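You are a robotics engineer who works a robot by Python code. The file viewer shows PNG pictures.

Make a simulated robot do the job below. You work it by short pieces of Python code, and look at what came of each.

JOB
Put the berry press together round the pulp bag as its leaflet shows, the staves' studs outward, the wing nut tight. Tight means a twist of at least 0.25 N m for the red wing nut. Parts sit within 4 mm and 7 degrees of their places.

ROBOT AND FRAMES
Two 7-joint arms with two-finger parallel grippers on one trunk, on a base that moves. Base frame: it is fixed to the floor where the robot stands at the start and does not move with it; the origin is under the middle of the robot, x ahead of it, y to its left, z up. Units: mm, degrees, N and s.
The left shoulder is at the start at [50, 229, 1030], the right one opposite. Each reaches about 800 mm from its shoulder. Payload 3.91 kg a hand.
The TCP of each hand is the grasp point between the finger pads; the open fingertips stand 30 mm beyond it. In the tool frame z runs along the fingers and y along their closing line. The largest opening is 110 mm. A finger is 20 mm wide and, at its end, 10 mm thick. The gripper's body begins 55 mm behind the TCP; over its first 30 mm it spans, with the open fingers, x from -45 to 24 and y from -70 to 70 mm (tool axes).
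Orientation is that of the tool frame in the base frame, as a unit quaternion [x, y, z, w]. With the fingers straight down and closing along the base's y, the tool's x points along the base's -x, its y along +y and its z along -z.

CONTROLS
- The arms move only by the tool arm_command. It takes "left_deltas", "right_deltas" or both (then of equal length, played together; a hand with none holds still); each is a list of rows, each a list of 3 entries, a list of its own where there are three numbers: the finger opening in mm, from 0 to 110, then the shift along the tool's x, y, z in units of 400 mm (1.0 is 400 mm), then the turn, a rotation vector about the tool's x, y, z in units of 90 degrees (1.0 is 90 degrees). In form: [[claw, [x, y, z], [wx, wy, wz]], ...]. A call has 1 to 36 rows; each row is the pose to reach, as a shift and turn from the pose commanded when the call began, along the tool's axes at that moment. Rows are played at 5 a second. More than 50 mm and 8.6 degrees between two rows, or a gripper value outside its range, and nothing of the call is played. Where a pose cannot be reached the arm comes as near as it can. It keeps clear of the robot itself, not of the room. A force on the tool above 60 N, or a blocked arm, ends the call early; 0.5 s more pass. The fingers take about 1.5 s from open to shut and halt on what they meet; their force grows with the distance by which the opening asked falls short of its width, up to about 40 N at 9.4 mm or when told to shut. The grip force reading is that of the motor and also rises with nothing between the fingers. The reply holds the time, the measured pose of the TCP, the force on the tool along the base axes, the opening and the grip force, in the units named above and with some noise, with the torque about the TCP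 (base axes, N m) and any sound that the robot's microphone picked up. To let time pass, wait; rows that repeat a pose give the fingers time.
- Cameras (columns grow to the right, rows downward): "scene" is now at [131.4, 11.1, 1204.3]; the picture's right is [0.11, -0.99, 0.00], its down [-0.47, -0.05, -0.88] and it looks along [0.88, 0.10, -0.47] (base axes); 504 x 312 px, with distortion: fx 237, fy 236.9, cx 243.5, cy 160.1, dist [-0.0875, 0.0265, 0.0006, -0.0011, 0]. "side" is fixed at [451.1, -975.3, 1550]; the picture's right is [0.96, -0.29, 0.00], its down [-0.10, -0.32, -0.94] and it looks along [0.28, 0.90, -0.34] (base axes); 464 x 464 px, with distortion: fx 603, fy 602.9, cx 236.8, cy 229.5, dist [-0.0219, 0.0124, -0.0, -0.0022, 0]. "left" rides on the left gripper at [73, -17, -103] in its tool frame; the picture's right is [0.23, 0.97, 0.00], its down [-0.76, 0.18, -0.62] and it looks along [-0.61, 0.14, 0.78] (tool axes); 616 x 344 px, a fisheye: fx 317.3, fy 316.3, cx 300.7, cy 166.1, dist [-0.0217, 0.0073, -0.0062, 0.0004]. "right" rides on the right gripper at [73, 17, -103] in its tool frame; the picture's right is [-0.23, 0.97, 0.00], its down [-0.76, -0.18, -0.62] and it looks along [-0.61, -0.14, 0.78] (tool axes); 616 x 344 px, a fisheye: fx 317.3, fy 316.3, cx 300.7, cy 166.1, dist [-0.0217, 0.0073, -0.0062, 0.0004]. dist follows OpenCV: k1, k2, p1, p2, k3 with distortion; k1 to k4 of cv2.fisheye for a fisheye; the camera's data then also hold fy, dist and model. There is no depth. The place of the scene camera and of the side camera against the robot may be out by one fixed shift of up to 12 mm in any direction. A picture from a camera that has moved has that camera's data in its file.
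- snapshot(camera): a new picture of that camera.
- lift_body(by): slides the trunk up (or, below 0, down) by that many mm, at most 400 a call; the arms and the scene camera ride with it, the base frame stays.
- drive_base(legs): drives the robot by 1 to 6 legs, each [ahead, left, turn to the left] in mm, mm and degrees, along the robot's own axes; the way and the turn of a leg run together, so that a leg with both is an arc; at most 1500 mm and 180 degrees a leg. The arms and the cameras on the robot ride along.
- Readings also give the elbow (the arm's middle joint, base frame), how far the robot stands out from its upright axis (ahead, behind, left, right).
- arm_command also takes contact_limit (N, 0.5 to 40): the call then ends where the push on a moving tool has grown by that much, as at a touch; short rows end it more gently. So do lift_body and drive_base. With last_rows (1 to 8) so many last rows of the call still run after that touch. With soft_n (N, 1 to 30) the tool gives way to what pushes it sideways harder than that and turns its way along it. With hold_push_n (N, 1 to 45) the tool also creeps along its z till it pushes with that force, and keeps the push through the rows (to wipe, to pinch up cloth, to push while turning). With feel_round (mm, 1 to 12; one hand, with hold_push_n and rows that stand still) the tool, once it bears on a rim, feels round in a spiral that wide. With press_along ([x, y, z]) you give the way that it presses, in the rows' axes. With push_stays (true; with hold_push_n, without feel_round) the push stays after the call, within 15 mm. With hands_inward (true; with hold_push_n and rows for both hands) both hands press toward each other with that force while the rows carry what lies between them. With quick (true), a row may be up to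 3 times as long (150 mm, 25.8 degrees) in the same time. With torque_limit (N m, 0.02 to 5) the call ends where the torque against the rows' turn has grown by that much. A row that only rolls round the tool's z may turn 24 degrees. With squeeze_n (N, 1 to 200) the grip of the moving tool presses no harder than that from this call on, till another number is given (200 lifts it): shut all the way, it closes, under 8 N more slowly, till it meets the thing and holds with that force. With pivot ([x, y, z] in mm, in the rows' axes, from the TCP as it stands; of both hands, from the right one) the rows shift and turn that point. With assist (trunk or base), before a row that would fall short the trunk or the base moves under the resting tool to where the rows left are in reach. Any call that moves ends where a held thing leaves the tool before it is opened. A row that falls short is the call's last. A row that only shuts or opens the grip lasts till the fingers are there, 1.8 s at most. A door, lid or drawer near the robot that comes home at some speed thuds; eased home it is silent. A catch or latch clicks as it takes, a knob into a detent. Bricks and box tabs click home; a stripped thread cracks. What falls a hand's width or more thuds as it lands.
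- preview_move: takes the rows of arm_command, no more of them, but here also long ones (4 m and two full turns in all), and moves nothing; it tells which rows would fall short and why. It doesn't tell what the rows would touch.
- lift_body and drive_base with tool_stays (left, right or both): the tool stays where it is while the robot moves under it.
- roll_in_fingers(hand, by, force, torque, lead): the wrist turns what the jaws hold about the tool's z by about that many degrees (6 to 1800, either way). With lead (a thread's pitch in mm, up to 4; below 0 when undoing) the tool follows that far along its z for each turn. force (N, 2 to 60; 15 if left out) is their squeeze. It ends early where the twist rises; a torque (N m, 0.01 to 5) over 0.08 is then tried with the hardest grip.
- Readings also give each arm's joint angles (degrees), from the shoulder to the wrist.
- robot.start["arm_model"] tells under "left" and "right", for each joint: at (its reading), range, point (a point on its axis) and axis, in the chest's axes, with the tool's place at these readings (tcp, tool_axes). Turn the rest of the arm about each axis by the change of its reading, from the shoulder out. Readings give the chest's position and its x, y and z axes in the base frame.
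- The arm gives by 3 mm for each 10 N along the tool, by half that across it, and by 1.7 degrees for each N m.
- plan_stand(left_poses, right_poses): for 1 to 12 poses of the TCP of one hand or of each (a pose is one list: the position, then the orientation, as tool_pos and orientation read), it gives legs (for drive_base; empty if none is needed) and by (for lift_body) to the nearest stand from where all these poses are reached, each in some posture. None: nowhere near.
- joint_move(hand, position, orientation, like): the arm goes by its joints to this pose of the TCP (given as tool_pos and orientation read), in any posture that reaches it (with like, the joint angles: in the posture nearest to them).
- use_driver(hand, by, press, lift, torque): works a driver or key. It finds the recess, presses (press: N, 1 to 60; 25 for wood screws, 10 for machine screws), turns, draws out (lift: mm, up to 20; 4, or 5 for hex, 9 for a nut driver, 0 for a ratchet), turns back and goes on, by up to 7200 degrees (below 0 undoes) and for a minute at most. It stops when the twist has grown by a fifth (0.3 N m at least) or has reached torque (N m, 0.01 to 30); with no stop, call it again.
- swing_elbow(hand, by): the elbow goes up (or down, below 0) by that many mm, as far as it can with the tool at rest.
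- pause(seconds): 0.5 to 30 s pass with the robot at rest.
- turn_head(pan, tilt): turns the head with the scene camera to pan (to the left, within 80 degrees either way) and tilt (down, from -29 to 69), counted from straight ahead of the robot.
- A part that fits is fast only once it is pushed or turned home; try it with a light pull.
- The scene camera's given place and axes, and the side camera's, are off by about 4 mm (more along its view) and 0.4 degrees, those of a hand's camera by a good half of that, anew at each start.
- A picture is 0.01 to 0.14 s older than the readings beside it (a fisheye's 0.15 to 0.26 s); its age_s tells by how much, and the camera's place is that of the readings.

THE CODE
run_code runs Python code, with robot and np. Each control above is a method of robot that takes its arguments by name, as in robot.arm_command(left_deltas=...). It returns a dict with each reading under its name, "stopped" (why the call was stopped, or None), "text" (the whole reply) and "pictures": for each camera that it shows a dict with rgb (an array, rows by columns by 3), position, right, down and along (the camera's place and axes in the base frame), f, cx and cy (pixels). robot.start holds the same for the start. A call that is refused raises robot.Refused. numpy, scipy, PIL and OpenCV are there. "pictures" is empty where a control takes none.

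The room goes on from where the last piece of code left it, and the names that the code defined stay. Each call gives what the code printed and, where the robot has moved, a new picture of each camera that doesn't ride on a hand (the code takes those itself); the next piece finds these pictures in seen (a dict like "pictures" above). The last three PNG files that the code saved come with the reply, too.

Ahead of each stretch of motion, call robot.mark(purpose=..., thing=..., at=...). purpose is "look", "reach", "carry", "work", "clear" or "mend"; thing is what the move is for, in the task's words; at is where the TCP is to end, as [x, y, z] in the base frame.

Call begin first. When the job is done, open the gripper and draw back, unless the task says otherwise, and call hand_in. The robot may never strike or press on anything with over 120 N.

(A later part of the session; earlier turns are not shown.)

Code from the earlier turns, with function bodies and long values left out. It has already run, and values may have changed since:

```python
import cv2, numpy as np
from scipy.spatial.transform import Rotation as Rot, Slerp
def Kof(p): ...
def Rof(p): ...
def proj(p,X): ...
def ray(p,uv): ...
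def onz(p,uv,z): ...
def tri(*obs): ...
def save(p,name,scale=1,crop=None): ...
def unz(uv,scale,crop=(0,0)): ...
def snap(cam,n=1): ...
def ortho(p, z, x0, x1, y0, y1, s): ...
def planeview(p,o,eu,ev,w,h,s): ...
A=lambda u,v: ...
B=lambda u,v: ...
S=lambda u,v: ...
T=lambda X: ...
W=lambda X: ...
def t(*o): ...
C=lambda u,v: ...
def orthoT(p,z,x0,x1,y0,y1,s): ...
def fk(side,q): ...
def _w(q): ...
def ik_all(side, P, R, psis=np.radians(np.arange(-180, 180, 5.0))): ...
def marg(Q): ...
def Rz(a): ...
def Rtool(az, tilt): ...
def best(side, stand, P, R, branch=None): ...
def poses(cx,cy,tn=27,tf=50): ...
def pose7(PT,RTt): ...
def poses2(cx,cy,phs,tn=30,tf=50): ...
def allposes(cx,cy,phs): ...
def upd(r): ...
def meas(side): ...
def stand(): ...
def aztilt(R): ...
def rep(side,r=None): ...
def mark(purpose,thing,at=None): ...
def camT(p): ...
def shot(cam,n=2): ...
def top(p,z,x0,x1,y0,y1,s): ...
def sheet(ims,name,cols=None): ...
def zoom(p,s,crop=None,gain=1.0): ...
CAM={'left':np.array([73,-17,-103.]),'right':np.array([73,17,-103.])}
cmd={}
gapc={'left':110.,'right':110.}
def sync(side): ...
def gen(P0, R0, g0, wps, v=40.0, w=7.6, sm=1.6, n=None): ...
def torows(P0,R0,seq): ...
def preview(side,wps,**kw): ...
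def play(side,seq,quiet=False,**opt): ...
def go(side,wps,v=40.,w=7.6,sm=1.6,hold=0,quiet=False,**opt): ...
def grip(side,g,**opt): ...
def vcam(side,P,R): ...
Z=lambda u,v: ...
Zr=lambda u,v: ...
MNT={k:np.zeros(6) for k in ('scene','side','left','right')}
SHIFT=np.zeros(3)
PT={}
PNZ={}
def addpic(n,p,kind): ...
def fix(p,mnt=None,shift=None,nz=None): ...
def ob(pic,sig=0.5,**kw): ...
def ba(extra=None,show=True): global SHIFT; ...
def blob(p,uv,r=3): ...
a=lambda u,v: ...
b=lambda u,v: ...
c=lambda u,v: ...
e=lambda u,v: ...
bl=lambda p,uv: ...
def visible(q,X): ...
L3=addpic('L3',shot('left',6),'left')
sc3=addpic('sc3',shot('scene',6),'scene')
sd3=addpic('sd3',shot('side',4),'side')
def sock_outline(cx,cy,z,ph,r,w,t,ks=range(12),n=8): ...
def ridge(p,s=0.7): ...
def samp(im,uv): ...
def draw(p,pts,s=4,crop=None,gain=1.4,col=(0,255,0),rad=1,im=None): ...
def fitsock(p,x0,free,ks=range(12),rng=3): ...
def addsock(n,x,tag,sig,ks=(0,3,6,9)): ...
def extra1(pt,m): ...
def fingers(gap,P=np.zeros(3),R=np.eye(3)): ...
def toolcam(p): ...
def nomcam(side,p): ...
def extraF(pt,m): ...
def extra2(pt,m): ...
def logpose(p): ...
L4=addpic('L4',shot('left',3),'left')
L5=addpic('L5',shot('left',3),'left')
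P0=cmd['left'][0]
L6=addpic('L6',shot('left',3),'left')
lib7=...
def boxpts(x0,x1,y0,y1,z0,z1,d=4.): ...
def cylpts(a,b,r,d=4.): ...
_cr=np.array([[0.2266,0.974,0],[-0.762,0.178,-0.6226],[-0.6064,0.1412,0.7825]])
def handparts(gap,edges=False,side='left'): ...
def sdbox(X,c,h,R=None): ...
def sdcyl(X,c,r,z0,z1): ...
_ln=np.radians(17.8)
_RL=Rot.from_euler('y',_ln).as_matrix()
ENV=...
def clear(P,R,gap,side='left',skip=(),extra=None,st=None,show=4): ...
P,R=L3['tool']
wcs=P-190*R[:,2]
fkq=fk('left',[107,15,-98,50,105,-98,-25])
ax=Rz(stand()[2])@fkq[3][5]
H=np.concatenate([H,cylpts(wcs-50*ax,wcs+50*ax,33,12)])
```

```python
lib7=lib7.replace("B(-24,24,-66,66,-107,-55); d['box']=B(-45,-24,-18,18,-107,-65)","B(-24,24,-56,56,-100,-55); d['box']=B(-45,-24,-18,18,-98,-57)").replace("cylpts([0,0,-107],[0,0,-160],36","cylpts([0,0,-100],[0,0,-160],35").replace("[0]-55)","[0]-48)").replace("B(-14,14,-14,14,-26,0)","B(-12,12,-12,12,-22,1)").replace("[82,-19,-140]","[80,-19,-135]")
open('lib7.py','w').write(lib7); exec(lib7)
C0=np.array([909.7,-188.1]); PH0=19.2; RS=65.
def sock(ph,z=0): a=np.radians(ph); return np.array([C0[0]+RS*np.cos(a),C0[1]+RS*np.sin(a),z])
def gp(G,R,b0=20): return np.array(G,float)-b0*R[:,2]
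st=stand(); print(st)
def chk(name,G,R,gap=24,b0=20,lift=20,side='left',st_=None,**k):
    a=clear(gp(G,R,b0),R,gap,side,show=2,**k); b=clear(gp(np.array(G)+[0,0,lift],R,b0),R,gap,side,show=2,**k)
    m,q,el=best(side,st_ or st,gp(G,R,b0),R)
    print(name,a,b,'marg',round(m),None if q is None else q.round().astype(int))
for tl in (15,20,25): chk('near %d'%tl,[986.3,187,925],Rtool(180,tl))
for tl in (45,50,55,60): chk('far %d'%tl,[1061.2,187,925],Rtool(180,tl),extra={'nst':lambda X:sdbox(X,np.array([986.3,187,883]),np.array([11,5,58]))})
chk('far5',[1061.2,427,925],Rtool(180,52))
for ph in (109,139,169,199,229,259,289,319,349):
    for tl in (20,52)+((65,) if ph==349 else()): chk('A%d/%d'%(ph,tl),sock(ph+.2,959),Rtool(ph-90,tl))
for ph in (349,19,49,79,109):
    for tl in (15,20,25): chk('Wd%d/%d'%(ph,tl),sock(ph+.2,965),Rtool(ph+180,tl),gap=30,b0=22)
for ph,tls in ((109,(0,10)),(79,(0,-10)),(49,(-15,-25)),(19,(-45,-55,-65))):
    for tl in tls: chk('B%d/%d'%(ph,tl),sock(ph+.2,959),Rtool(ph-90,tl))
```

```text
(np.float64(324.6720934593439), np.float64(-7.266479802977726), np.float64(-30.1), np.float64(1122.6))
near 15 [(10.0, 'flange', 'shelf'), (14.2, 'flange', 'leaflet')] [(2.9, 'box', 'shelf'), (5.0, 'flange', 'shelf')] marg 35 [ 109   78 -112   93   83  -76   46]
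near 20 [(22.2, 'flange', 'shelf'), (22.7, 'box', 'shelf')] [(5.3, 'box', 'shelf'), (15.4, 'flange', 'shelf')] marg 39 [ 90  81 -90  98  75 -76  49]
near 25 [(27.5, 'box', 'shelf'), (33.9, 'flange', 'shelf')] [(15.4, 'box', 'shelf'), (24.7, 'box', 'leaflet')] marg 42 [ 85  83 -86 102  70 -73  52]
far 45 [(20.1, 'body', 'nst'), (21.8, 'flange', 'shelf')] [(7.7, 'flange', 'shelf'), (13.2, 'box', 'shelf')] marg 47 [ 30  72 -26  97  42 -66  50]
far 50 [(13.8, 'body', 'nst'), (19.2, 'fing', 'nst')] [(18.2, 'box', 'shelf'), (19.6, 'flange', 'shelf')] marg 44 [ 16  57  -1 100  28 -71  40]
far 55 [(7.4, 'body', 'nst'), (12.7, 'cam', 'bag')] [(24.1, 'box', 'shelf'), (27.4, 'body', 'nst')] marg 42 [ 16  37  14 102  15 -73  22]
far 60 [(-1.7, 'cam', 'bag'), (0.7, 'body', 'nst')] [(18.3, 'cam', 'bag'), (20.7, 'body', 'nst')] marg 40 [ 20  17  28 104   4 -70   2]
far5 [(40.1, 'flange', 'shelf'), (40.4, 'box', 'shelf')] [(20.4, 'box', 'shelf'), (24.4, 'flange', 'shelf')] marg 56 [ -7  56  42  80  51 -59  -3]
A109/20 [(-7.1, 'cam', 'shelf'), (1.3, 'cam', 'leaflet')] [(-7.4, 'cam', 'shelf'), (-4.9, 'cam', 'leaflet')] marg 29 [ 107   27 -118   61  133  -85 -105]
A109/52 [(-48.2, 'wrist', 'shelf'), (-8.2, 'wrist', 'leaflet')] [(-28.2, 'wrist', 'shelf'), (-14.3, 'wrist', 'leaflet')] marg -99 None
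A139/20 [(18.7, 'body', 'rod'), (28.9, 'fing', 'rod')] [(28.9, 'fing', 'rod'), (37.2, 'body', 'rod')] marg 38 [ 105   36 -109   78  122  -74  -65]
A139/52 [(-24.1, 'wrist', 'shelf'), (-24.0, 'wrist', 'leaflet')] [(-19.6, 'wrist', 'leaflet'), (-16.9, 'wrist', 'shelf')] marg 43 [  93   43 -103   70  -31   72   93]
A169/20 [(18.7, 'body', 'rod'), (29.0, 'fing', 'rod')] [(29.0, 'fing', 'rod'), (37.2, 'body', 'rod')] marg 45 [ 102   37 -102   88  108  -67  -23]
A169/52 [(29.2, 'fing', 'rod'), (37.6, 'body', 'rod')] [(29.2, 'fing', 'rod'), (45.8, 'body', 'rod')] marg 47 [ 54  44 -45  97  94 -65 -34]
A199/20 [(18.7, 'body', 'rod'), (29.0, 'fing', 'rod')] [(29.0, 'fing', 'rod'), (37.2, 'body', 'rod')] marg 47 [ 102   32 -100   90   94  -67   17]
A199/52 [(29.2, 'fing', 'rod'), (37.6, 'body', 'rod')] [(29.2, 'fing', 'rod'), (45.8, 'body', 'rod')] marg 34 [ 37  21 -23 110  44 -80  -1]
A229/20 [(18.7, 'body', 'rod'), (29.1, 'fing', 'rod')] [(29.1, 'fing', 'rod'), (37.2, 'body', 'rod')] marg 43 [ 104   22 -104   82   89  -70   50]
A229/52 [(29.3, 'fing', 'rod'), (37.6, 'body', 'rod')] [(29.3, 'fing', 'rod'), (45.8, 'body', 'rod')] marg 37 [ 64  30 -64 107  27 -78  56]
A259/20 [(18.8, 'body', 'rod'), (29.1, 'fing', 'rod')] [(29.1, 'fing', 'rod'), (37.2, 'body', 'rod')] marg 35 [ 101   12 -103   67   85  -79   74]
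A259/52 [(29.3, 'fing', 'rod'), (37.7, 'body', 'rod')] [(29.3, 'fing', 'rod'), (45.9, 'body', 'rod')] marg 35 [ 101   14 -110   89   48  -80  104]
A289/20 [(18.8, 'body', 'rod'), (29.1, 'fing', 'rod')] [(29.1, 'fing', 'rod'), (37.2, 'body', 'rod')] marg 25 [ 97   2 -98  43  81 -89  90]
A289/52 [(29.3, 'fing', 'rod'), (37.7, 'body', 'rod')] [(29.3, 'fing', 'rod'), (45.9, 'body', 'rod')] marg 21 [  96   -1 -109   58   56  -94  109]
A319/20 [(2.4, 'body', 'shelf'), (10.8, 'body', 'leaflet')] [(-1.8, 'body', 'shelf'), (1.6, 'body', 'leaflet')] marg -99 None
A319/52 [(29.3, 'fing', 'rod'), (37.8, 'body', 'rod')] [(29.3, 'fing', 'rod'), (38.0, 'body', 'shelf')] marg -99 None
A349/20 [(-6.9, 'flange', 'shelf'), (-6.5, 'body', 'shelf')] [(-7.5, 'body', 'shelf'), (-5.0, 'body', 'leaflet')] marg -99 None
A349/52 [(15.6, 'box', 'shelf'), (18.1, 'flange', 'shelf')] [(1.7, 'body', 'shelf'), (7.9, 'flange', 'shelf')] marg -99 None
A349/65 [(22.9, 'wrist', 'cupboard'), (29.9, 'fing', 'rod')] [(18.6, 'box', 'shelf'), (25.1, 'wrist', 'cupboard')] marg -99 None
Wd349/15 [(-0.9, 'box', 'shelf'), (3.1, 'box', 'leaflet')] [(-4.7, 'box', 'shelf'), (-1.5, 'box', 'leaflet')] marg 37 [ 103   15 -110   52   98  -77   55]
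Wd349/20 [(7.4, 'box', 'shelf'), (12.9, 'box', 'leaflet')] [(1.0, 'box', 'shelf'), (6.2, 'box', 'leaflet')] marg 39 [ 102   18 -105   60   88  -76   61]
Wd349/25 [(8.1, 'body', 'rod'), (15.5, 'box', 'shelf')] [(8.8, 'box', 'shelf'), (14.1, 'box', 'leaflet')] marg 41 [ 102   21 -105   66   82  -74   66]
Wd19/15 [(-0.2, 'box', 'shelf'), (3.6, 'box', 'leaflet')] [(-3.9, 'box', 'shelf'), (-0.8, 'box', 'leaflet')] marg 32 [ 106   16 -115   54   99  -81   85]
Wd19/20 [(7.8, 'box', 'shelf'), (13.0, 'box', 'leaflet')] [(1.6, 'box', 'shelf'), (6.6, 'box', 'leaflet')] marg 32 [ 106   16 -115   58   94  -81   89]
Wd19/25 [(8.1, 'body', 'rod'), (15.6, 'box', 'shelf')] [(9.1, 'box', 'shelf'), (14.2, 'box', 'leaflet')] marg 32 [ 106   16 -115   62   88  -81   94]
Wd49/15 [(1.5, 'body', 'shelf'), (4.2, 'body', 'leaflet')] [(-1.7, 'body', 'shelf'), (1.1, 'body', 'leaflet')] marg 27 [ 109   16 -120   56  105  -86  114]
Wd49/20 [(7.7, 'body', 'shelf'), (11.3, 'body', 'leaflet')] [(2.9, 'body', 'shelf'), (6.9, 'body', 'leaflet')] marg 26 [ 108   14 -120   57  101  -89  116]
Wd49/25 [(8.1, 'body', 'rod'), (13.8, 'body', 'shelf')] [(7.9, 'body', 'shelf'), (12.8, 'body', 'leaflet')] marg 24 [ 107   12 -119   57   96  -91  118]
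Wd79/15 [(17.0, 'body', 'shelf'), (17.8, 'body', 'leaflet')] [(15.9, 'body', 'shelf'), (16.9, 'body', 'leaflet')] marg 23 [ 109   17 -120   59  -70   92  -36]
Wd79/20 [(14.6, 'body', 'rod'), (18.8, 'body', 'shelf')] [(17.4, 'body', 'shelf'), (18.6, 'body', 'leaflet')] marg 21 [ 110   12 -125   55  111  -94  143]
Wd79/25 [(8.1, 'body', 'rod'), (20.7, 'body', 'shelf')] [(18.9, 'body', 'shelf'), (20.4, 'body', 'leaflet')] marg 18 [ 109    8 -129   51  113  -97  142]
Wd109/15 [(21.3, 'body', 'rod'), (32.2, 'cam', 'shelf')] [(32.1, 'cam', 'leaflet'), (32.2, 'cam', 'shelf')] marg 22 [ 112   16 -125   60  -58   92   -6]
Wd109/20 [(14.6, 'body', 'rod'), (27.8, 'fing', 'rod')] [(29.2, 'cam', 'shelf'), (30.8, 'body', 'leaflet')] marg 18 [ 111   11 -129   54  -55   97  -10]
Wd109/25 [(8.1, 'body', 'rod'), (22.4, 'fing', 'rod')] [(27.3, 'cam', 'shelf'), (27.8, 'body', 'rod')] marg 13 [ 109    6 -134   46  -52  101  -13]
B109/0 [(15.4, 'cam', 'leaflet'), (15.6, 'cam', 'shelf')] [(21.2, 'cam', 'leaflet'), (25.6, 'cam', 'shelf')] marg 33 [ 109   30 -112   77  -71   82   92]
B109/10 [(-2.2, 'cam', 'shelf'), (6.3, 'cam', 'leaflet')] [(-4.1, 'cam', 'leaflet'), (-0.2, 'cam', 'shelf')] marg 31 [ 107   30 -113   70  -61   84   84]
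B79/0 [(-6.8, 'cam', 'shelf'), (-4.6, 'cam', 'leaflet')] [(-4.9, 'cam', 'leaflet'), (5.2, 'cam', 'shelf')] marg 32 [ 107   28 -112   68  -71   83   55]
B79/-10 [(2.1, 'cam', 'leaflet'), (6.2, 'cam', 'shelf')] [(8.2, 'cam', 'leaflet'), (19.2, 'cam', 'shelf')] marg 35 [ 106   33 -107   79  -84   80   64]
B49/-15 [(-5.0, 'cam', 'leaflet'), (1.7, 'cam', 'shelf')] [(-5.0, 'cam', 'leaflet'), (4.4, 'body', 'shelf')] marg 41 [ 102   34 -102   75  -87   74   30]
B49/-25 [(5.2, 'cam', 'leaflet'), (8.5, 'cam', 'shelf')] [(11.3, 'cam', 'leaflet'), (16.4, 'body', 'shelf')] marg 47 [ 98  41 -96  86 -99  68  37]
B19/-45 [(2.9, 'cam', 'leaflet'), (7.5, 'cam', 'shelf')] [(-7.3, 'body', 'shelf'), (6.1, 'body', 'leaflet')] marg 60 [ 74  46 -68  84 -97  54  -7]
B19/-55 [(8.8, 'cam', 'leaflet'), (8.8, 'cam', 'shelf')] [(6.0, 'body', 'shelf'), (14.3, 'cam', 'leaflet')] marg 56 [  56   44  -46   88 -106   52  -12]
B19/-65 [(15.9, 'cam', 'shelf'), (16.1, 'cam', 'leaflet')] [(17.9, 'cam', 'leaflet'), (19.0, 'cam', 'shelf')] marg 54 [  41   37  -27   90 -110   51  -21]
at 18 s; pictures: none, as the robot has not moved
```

```python
def PZ(G,R,b0=20): return (gp(G,R,b0),R)
S1={'n0':PZ([986,127,928],Rtool(180,25)),'f0/60':PZ([1061,127,928],Rtool(180,57)),'f1':PZ([1061,187,928],Rtool(180,52)),
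 'A349':PZ(sock(349,970),Rtool(259,57)),'A319':PZ(sock(319,970),Rtool(229,52)),'A289':PZ(sock(289,970),Rtool(199,52)),'A259':PZ(sock(259,970),Rtool(169,52)),'A229':PZ(sock(229,970),Rtool(139,52)),'A199':PZ(sock(199,970),Rtool(109,52)),'A169':PZ(sock(169,970),Rtool(79,52)),
 'A139':PZ(sock(139,970),Rtool(49,25)),'F139m':PZ(sock(139,970),Rtool(49,-30)),'F289':PZ(sock(289,970),Rtool(199,25)),'F289w':PZ(sock(289,970),Rtool(109,25)),'W19':PZ(sock(19,970),Rtool(199,25)),
 'B49':PZ(sock(49,970),Rtool(-41,-30)),'B79':PZ(sock(79,970),Rtool(-11,-20)),'B109':PZ(sock(109,970),Rtool(19,-5)),'n5':PZ([986,427,928],Rtool(180,25)),'f5':PZ([1061,427,928],Rtool(180,52))}
print(list(S1))
for hd in (-30,-45,-60):
  for y in (-300,-220,-140,-60):
    for z in (1120,1220):
      s_=(333,y,hd,z); print(s_,np.array([int(best('left',s_,P,R,branch=-1)[0]) for P,R in S1.values()]))
```

```text
['n0', 'f0/60', 'f1', 'A349', 'A319', 'A289', 'A259', 'A229', 'A199', 'A169', 'A139', 'F139m', 'F289', 'F289w', 'W19', 'B49', 'B79', 'B109', 'n5', 'f5']
(333, -300, -30, 1120) [ 44  58  55   6  13  20   7   5  18  37  32  19  27  41  28  19  29  34 -99 -99]
(333, -300, -30, 1220) [ 47  61  62  11  17  23  12  10  22  42  34  20  33  42  37  20  29  33 -99 -99]
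(333, -220, -30, 1120) [ 47  47  54   5  14  20  15   7  16  35  30  17  30  45  29  13  30  25 -99 -99]
(333, -220, -30, 1220) [ 50  55  61   9  17  22  20  13  21  39  38  23  34  46  36  24  31  35 -99 -99]
(333, -140, -30, 1120) [42 41 47  2 15 22 26 15 18 35 34 21 30 48 30 24 35 30 47 48]
(333, -140, -30, 1220) [ 45  49  54 -99  18  23  31  20  23  40  42  24  33  54  36  29  36  35  45  37]
(333, -60, -30, 1120) [ 39  38  42 -99  12  24  32  26  25  40  39  23  30  49  31  32  36  31  45  55]
(333, -60, -30, 1220) [ 43  46  49 -99 -90  25  34  30  30  44  44  24  35  55  35  36  42  36  47  62]
(333, -300, -45, 1120) [ 48  48  46  14  16  10  -3  -1  13  23  31   8  23  31  28  28  21  25 -99 -99]
(333, -300, -45, 1220) [ 39  54  52  15  17  15   3   4  18  26  38   9  23  32  29  29  22  25 -99 -99]
(333, -220, -45, 1120) [ 45  44  45  10  11  16   3  -2   8  27  35  14  25  33  31  24  20  25 -99 -99]
(333, -220, -45, 1220) [ 40  50  53  11  14  19   8   3  13  32  36  15  29  34  32  26  20  25 -99 -99]
(333, -140, -45, 1120) [36 35 43  2 11 15 13  3  8 25 37 18 24 39 25 26 23 30 43 44]
(333, -140, -45, 1220) [38 43 50  8 14 19 18  8 13 30 37 18 31 39 32 27 24 29 41 32]
(333, -60, -45, 1120) [31 30 35  4 12 18 27 12 13 27 34 16 26 46 26 31 30 26 46 46]
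(333, -60, -45, 1220) [ 34  38  42 -99  15  20  27  17  18  32  43  21  31  49  34  32  31  35  40  52]
(333, -300, -60, 1120) [ 41  41  40  22  19   0 -99  -2  14  11  15   2  14  27  22  27  19  22 -99 -99]
(333, -300, -60, 1220) [ 51  43  36  22  20   6  -2   3  19  14  19   3  15  26  23  28  20  22 -99 -99]
(333, -220, -60, 1120) [ 45  43  43  18  18   8 -99 -99   6  18  20   4  19  25  23  21  15  19 -99 -99]
(333, -220, -60, 1220) [ 46  46  46  18  17  13   0   0  11  21  23   6  20  26  23  22  15  19 -99 -99]
(333, -140, -60, 1120) [ 36  35  45  14  15  19   1 -99   2  21  29  11  28  28  27  19  15  21  25  23]
(333, -140, -60, 1220) [ 39  41  46  14  15  19   7   0   8  25  30  13  27  29  28  20  15  20  12 -99]
(333, -60, -60, 1120) [28 27 35 11 10 13 13  1  4 20 32 21 22 35 31 21 20 26 35 40]
(333, -60, -60, 1220) [31 36 42 13 13 17 18  7  9 24 32 19 29 36 30 22 20 26 48 36]
at 18 s; pictures: none, as the robot has not moved
```

```python
def pathcheck(side,wps,extra=None,skip=(),held=None,start=None,**kw):
    P0,R0,g0=start or (*cmd[side],gapc[side]); seq=gen(P0,R0,g0,wps,**kw); worst={}; mm=[]
    for i,(P,R,g) in enumerate(seq):
        for d,k,e in clear(P,R,max(g,8),side,skip=skip,extra=extra,show=6):
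            if d<worst.get((k,e),(1e9,))[0]: worst[(k,e)]=(d,i)
        if held is not None:
            X=held@R.T+P
            for e,f in {**ENV,**(extra or {})}.items():
                if e in skip or (e,'held') in skip: continue
                d=float(f(X).min().round(1))
                if d<worst.get(('held',e),(1e9,))[0]: worst[('held',e)]=(d,i)
        mm.append(int(best(side,stand(),P,R,branch=-1 if side=='left' else 1)[0]))
    print(len(seq),'rows; clear',sorted([(v[0],k,v[1]) for k,v in worst.items()])[:5],'marg',min(mm),mm[-1])
    return seq
RN=Rtool(180,25); Gn0=np.array([986.3,129.5,927])
cmd['left']=(np.array([910.0,-190.0,1002.5]),cmd['left'][1])
gapc['left']=14
wp=[(None,None,32),([908,-188,1066],Rtool(90,0),32,25),([880,-60,1060],Rtool(130,12),30),(gp(Gn0,RN,20+48),RN,30)]
pathcheck('left',wp); preview('left',wp)
mark('clear','the press base',[908,-188,1066])
seq=gen(*cmd['left'],gapc['left'],wp[:1],sm=0.5)
r=grip('left',32)
mark('reach','the first stave',gp(Gn0,RN))
r=go('left',wp[1:])
L7=addpic('L7',shot('left',4),'left'); logpose(L7); save(L7,'a.png',2.5)
```

```text
18 rows; clear [(0.9, ('fing', 'rod'), 0), (23.0, ('box', 'shelf'), 17), (26.8, ('body', 'leaflet'), 0), (26.8, ('body', 'shelf'), 0), (30.0, ('box', 'leaflet'), 17)] marg 26 34
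18 rows: every row is in reach
left t 18.6 P [ 910.  -190.3 1001. ] az,tilt,roll (90.3, 0.1, -0.1) F [-0.1 -0.4 -0.3] M [-0.01  0.   -0.03] gap 32.2 gf 0.0 q [101  17 -99  55 102 -92 -23] elb [ 778.   78. 1179.] cz 1121.4 stop None
    ["left joints allow a turn about the tool's z of: [150.0, -200.0]"]
left t 22.4 P [956.2 131.7 987.5] az,tilt,roll (179.9, 25.1, 0.1) F [-0.3  0.6  0.4] M [ 0.03  0.02 -0.02] gap 29.5 gf 0.1 q [ 106   77 -102  107   73  -80   61] elb [ 706.  382. 1144.] cz 1123.7 stop None
    ["left joints allow a turn about the tool's z of: [230.0, -110.0]"]
    err [-1.3  2.2 -1.1] [ 0.08 -0.12 -0.06] rows 17
read-cmd [-1.3  2.2 -1.1] cam-cmd [-3.1  2.7 -1.3]
at 22 s; pictures: scene, side, a.png
```

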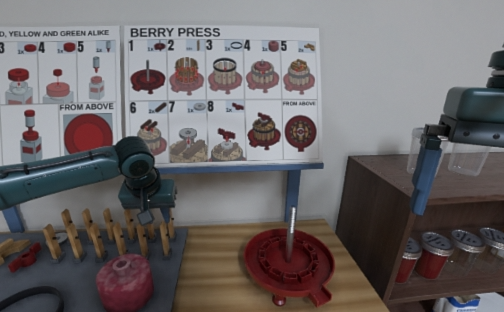

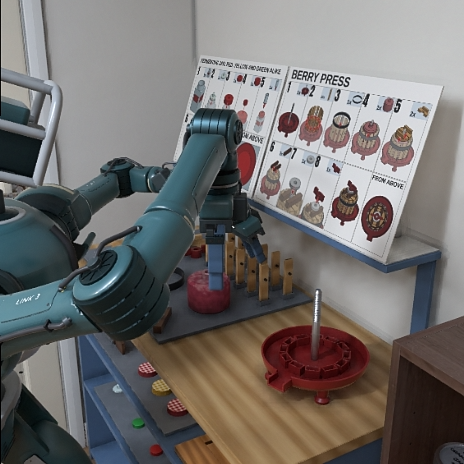

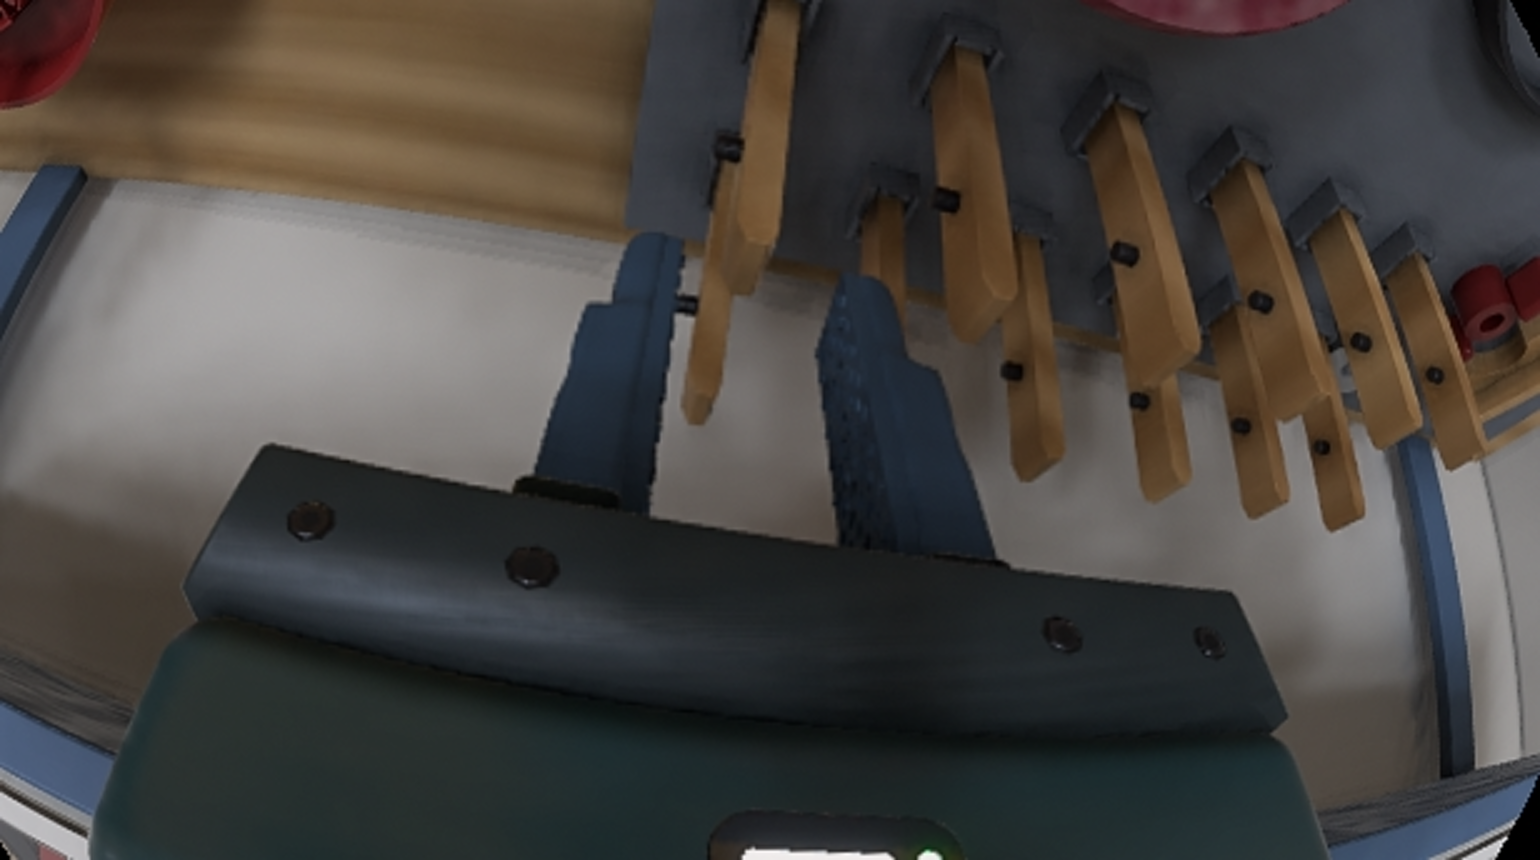

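```python
y=lambda u,v:unz((u,v),2.5)
ob('L7',0.7,n0=y(730,148),n1=y(946,199),n2=y(1124,253),n3=y(1260,302),n4=y(1361,342),n5=y(1435,375),f2=y(1012,371),f3=y(1140,401),f4=y(1242,426),f5=y(1321,447),f0=y(686,304),matfr=y(626,230),nut=y(1490,324))
ba(extra2,show=False); print(MNT['left'],SHIFT,PNZ['L7'])
for k in 'nf': print(np.array([PT[k+str(i)] for i in range(6)]).round(1))
print(PT['rod'],PT['sA0'],PT['sA6'],PT['matfr'],PT['matnr'],PT['shb'])
def stavepts(c,w=22,t=10,L=115,ch=8,R=np.eye(3),d=2.):
    # c: middle of the top; x across the width, y through the thickness (stud to -y)
    X,on=boxpts(-w/2,w/2,-t/2,t/2,-L,0,d=d); X=X[on>=2]
    k=np.clip((X[:,2]+ch)/ch,0,1); X[:,1]*=1-0.5*k; X[:,0]*=1-k*2/w
    return X@R.T+c
Xs=np.concatenate([stavepts(PT[k+str(i)]+[0,8,41]) for k in 'nf' for i in range(4)])
sheet([draw(fix(L7),Xs,6,(260,0,520,200),1.6)],'a.png')
sheet([zoom(L7,9,(265,0,425,145),1.6)],'b.png')
```

```text
[-0.6  -0.59 -3.6   0.16  0.2   0.23] [ -1.57  -1.55 -12.1 ] [ 0.08 -0.61 -0.3  -0.01  0.02 -0.02]
[[986.4 123.6 899.5]
 [986.4 183.7 899.5]
 [986.5 243.8 899.5]
 [986.8 304.2 899.6]
 [986.7 364.3 899.5]
 [986.7 424.6 899.6]]
[[1061.1  122.8  899.6]
 [1061.5  184.   899.5]
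 [1061.4  243.7  899.5]
 [1061.6  304.   899.6]
 [1061.8  364.3  899.5]
 [1061.7  424.   899.5]]
[ 910.06 -186.93 1016.8 ] [ 970.99 -165.81  875.89] [ 848.25 -208.48  875.77] [1118.93   92.81  825.27] [676.19  92.37 823.41] [ 994.12 -288.01 1073.84]
at 22 s; pictures: a.png, b.png
```

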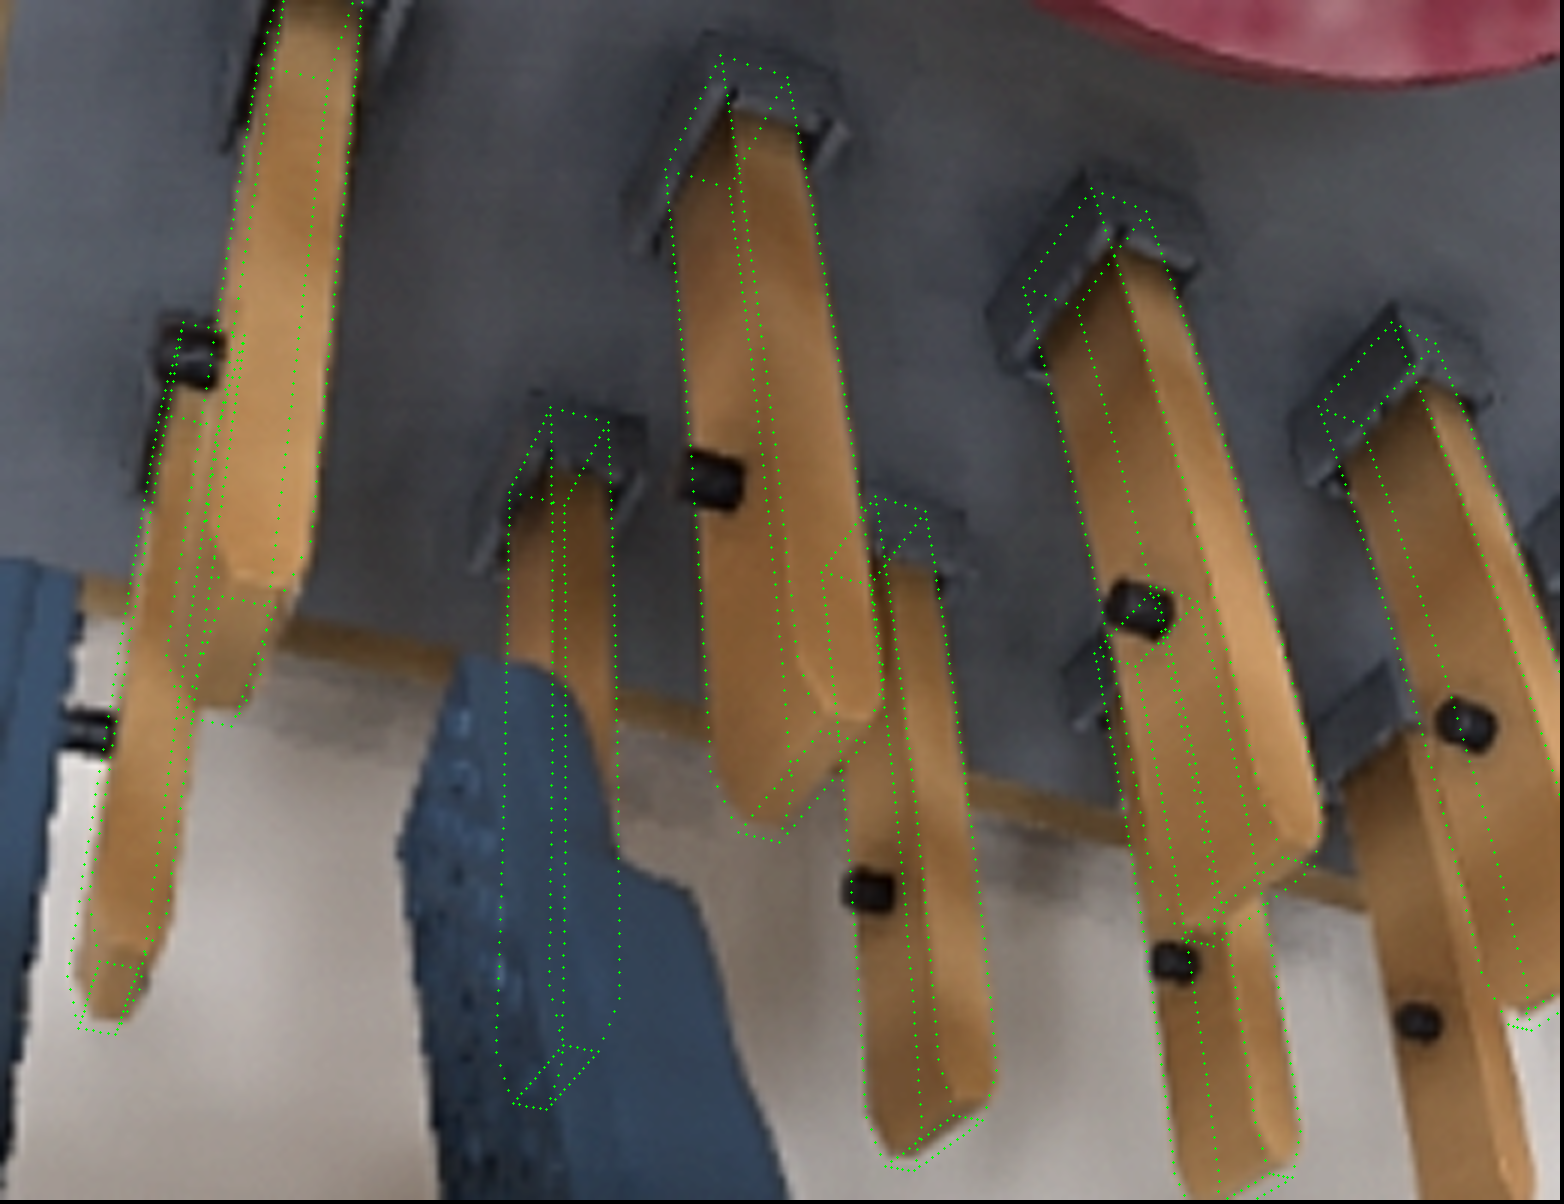

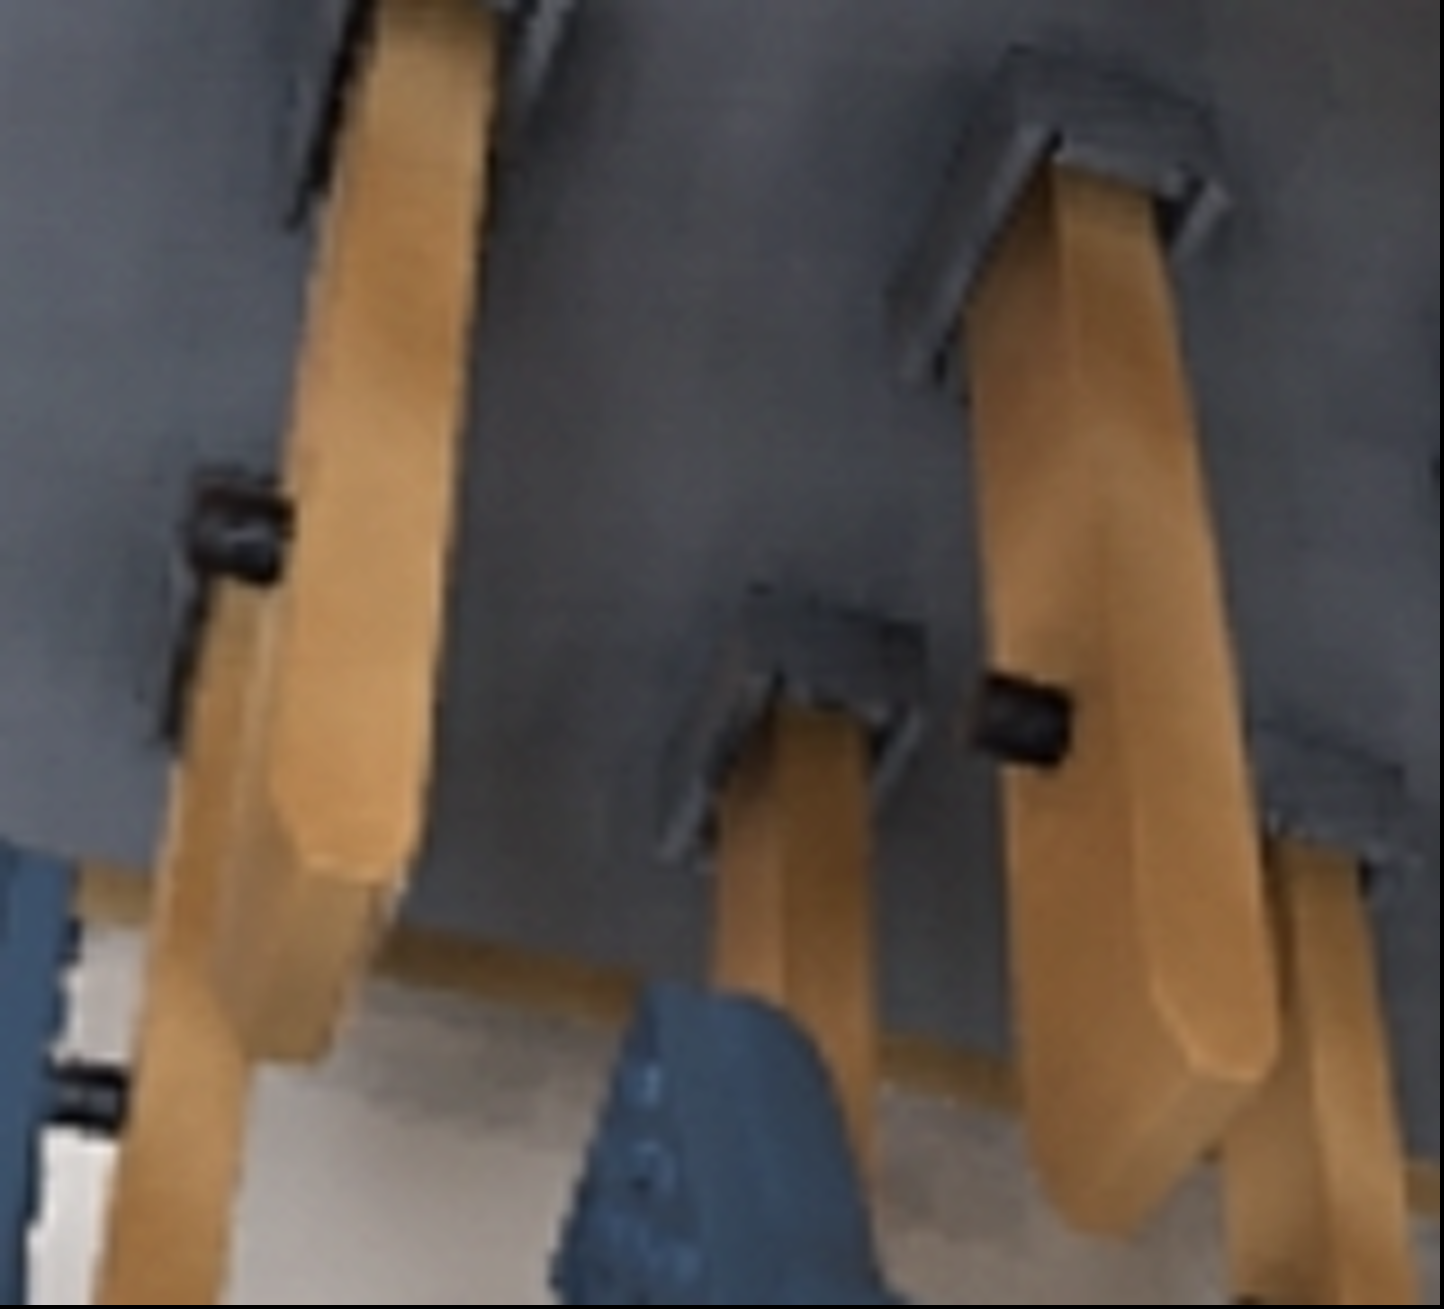

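```python
def est(side,p=None):
    # best guess of the true tool pose: mean of the reading and of the pose implied by the hand camera's data
    P,R=meas(side)
    if p is None: p=camT(robot.snapshot(camera=side)['pictures'][side])
    return (P+p['position']-R@CAM[side])/2,R
def anchor(side,p=None,say=True):
    P,R=est(side,p); d=P-cmd[side][0]; dr=np.degrees(Rot.from_matrix(R@cmd[side][1].T).as_rotvec())
    Rn=Rot.from_rotvec(np.radians(dr)*0.5).as_matrix()@cmd[side][1]
    cmd[side]=(P,Rn)
    if say: print('   anchor',d.round(1),dr.round(2))
anchor('left',L7)
ZT=938.5
def rack(row,i): return np.array([986.4 if row=='n' else 1061.4,131.9+60.1*i,ZT])
G=rack('n',0)-[0,0,14]
r=go('left',[(gp(G,RN),RN,20)],v=22)
r=grip('left',0)
L8=addpic('L8',shot('left',3),'left'); logpose(L8)
mark('carry','the first stave',gp(sock(289.2,961),Rtool(199.2,25)))
r=go('left',[(cmd['left'][0]+[0,0,20],None,None)],v=10,sm=1,contact_limit=12)
L9=addpic('L9',shot('left',3),'left'); logpose(L9)
sheet([zoom(L8,4,(200,0,420,220),1.6),zoom(L9,4,(200,0,420,220),1.6)],'a.png')
sheet([zoom(shot('side',3),8,(220,220,320,330),1.4),zoom(shot('scene',3),8,(110,160,210,280),1.6)],'b.png')
```

```text
anchor [-2.2  2.5 -1.1] [ 0.08 -0.12 -0.06]
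left t 23.9 P [978.9 130.8 942.2] az,tilt,roll (180.0, 25.1, 0.2) F [ 0.8  0.8 -0.9] M [ 0.   -0.04 -0.04] gap 20.5 gf 0.1 q [ 104   74 -108  101   71  -72   61] elb [ 715.  370. 1141.] cz 1123.6 stop None
    ["left joints allow a turn about the tool's z of: [230.0, -110.0]"]
    err [ 1.  -1.1 -0.4] [ 0.19 -0.13 -0.03] rows 4
left t 24.5 P [978.9 130.9 942.2] az,tilt,roll (180.0, 25.1, 0.2) F [0.1 0.7 0.3] M [-0.03 -0.02  0.02] gap 8.8 gf 39.3 q [ 104   74 -108  101   71  -72   61] elb [ 715.  370. 1141.] cz 1123.6 stop None
    ["left joints allow a turn about the tool's z of: [230.0, -110.0]"]
read-cmd [ 1.  -1.  -0.4] cam-cmd [-0.9 -0.8  0.5]
left t 25.7 P [979.2 131.4 963.3] az,tilt,roll (180.0, 25.1, 0.2) F [ 0.6 -0.4 -1.1] M [ 0.02 -0.    0.03] gap 8.7 gf 39.9 q [ 105   74 -106  101   72  -74   60] elb [ 715.  368. 1145.] cz 1123.6 stop None
    ["left joints allow a turn about the tool's z of: [230.0, -110.0]"]
    err [ 1.3 -0.5  0.7] [ 0.19 -0.13 -0.03] rows 3
read-cmd [ 1.3 -0.5  0.7] cam-cmd [ 0.7 -1.4  0.2]
at 26 s; pictures: scene, side, a.png, b.png
```

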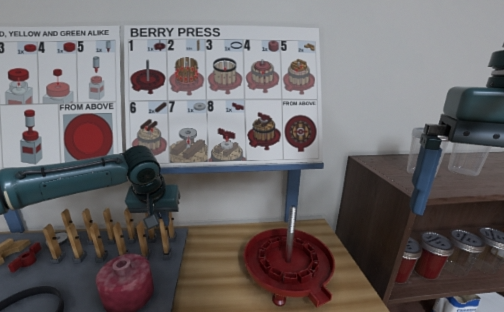

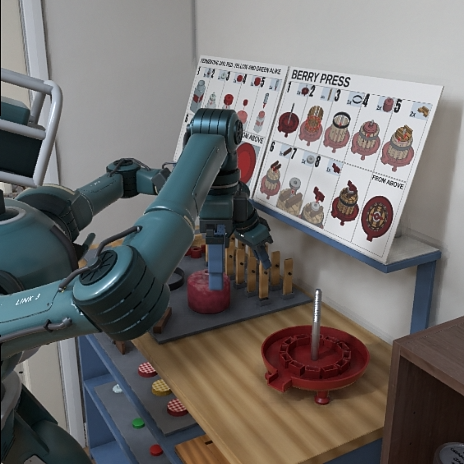

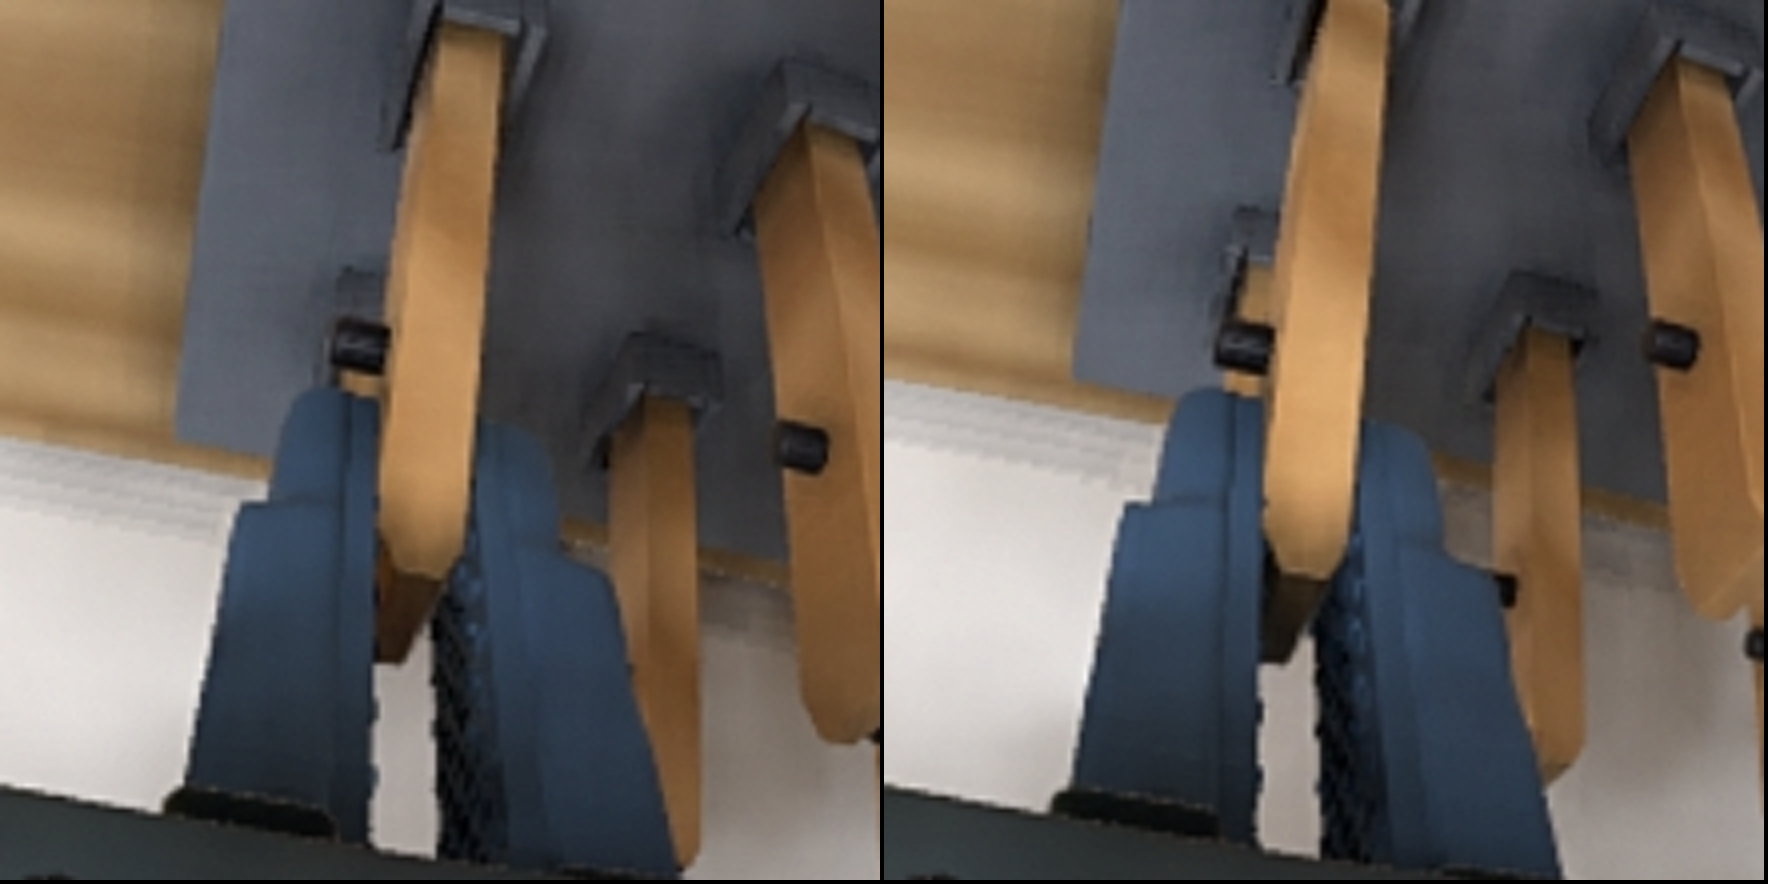

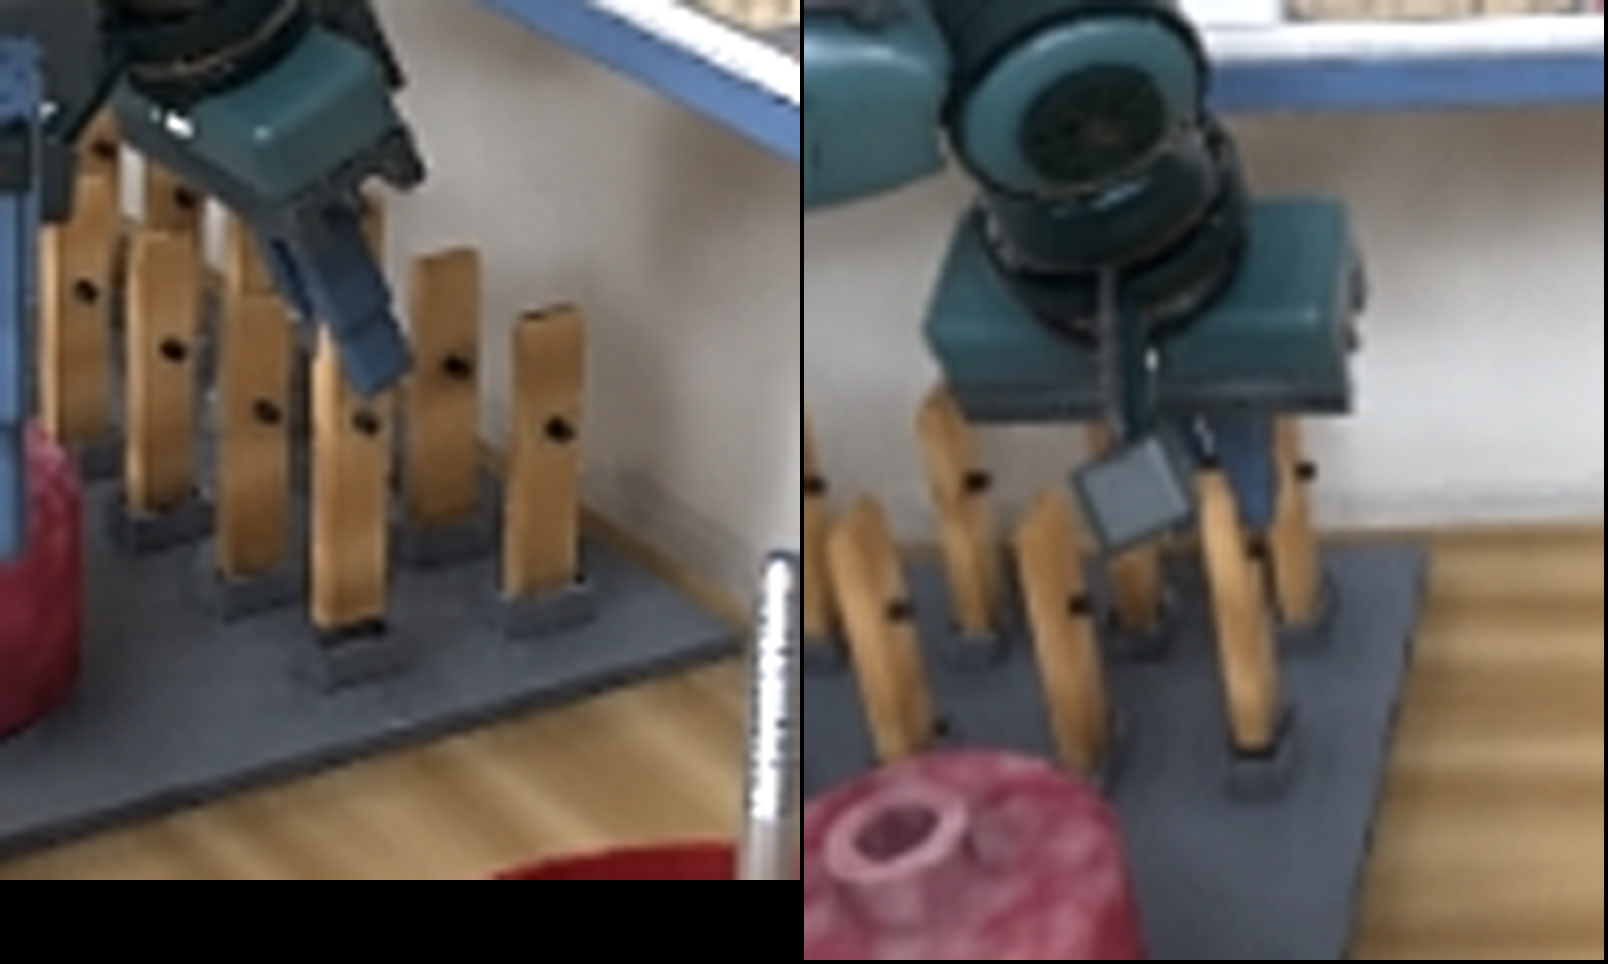

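```python
sd9=addpic('sd9',shot('side',5),'side'); sc9=addpic('sc9',shot('scene',5),'scene')
Pe,Re=est('left',L9); dz=Pe-est('left',L8)[0]; print(dz)
Xs=stavepts(rack('n',0)+[0,0,20.3],w=21.5,t=9.3,L=112,d=3)
sheet([draw(fix(sd9),Xs,14,(245,250,285,315),1.4),draw(fix(sc9),Xs,14,(145,205,185,270),1.6),draw(fix(L9),Xs,5,(260,0,350,180),1.5)],'a.png')
held=(stavepts(rack('n',0),w=21.5,t=9.3,L=112,d=4)-gp(G,RN))@RN
def staveenv(c,az=0): # c: top middle
    return lambda X:sdbox(X,np.array(c)-[0,0,56],np.array([11,5,56]),Rz(az))
RACK={(k,i) for k in 'nf' for i in range(6)}-{('n',0)}; RING=set()
def envs(excl=()):
    e={k+str(i):staveenv(rack(k,i)) for k,i in RACK if (k,i) not in excl}
    e.update({'s%d'%p:staveenv(sock(p+.2,ZS),p+90.2) for p in RING if p not in excl}); return e
C0=np.array([909.7,-187.5]); ZS=972.
RF=Rtool(199.2,25); Ghov=sock(289.2,876+112-14+7)
wp=[(gp([950,95,965],RN),RN,None),(gp([880,-20,1000],RN),Rtool(183,25),None),(gp([845,-190,1000],RN),Rtool(190,25),None),(gp([890,-258,998],RF),RF,None),(gp(Ghov,RF),RF,None,18)]
pathcheck('left',wp,extra=envs(),held=held); preview('left',wp)
```

```text
[ 0.8  -0.34  9.85]
16 rows; clear [(3.0, ('held', 'dish'), 15), (20.8, ('box', 'shelf'), 0), (26.0, ('held', 'table'), 0), (28.0, ('box', 'leaflet'), 0), (32.8, ('fing', 'rod'), 11)] marg 24 25
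16 rows: every row is in reach
at 26 s; pictures: scene, side, a.png
```

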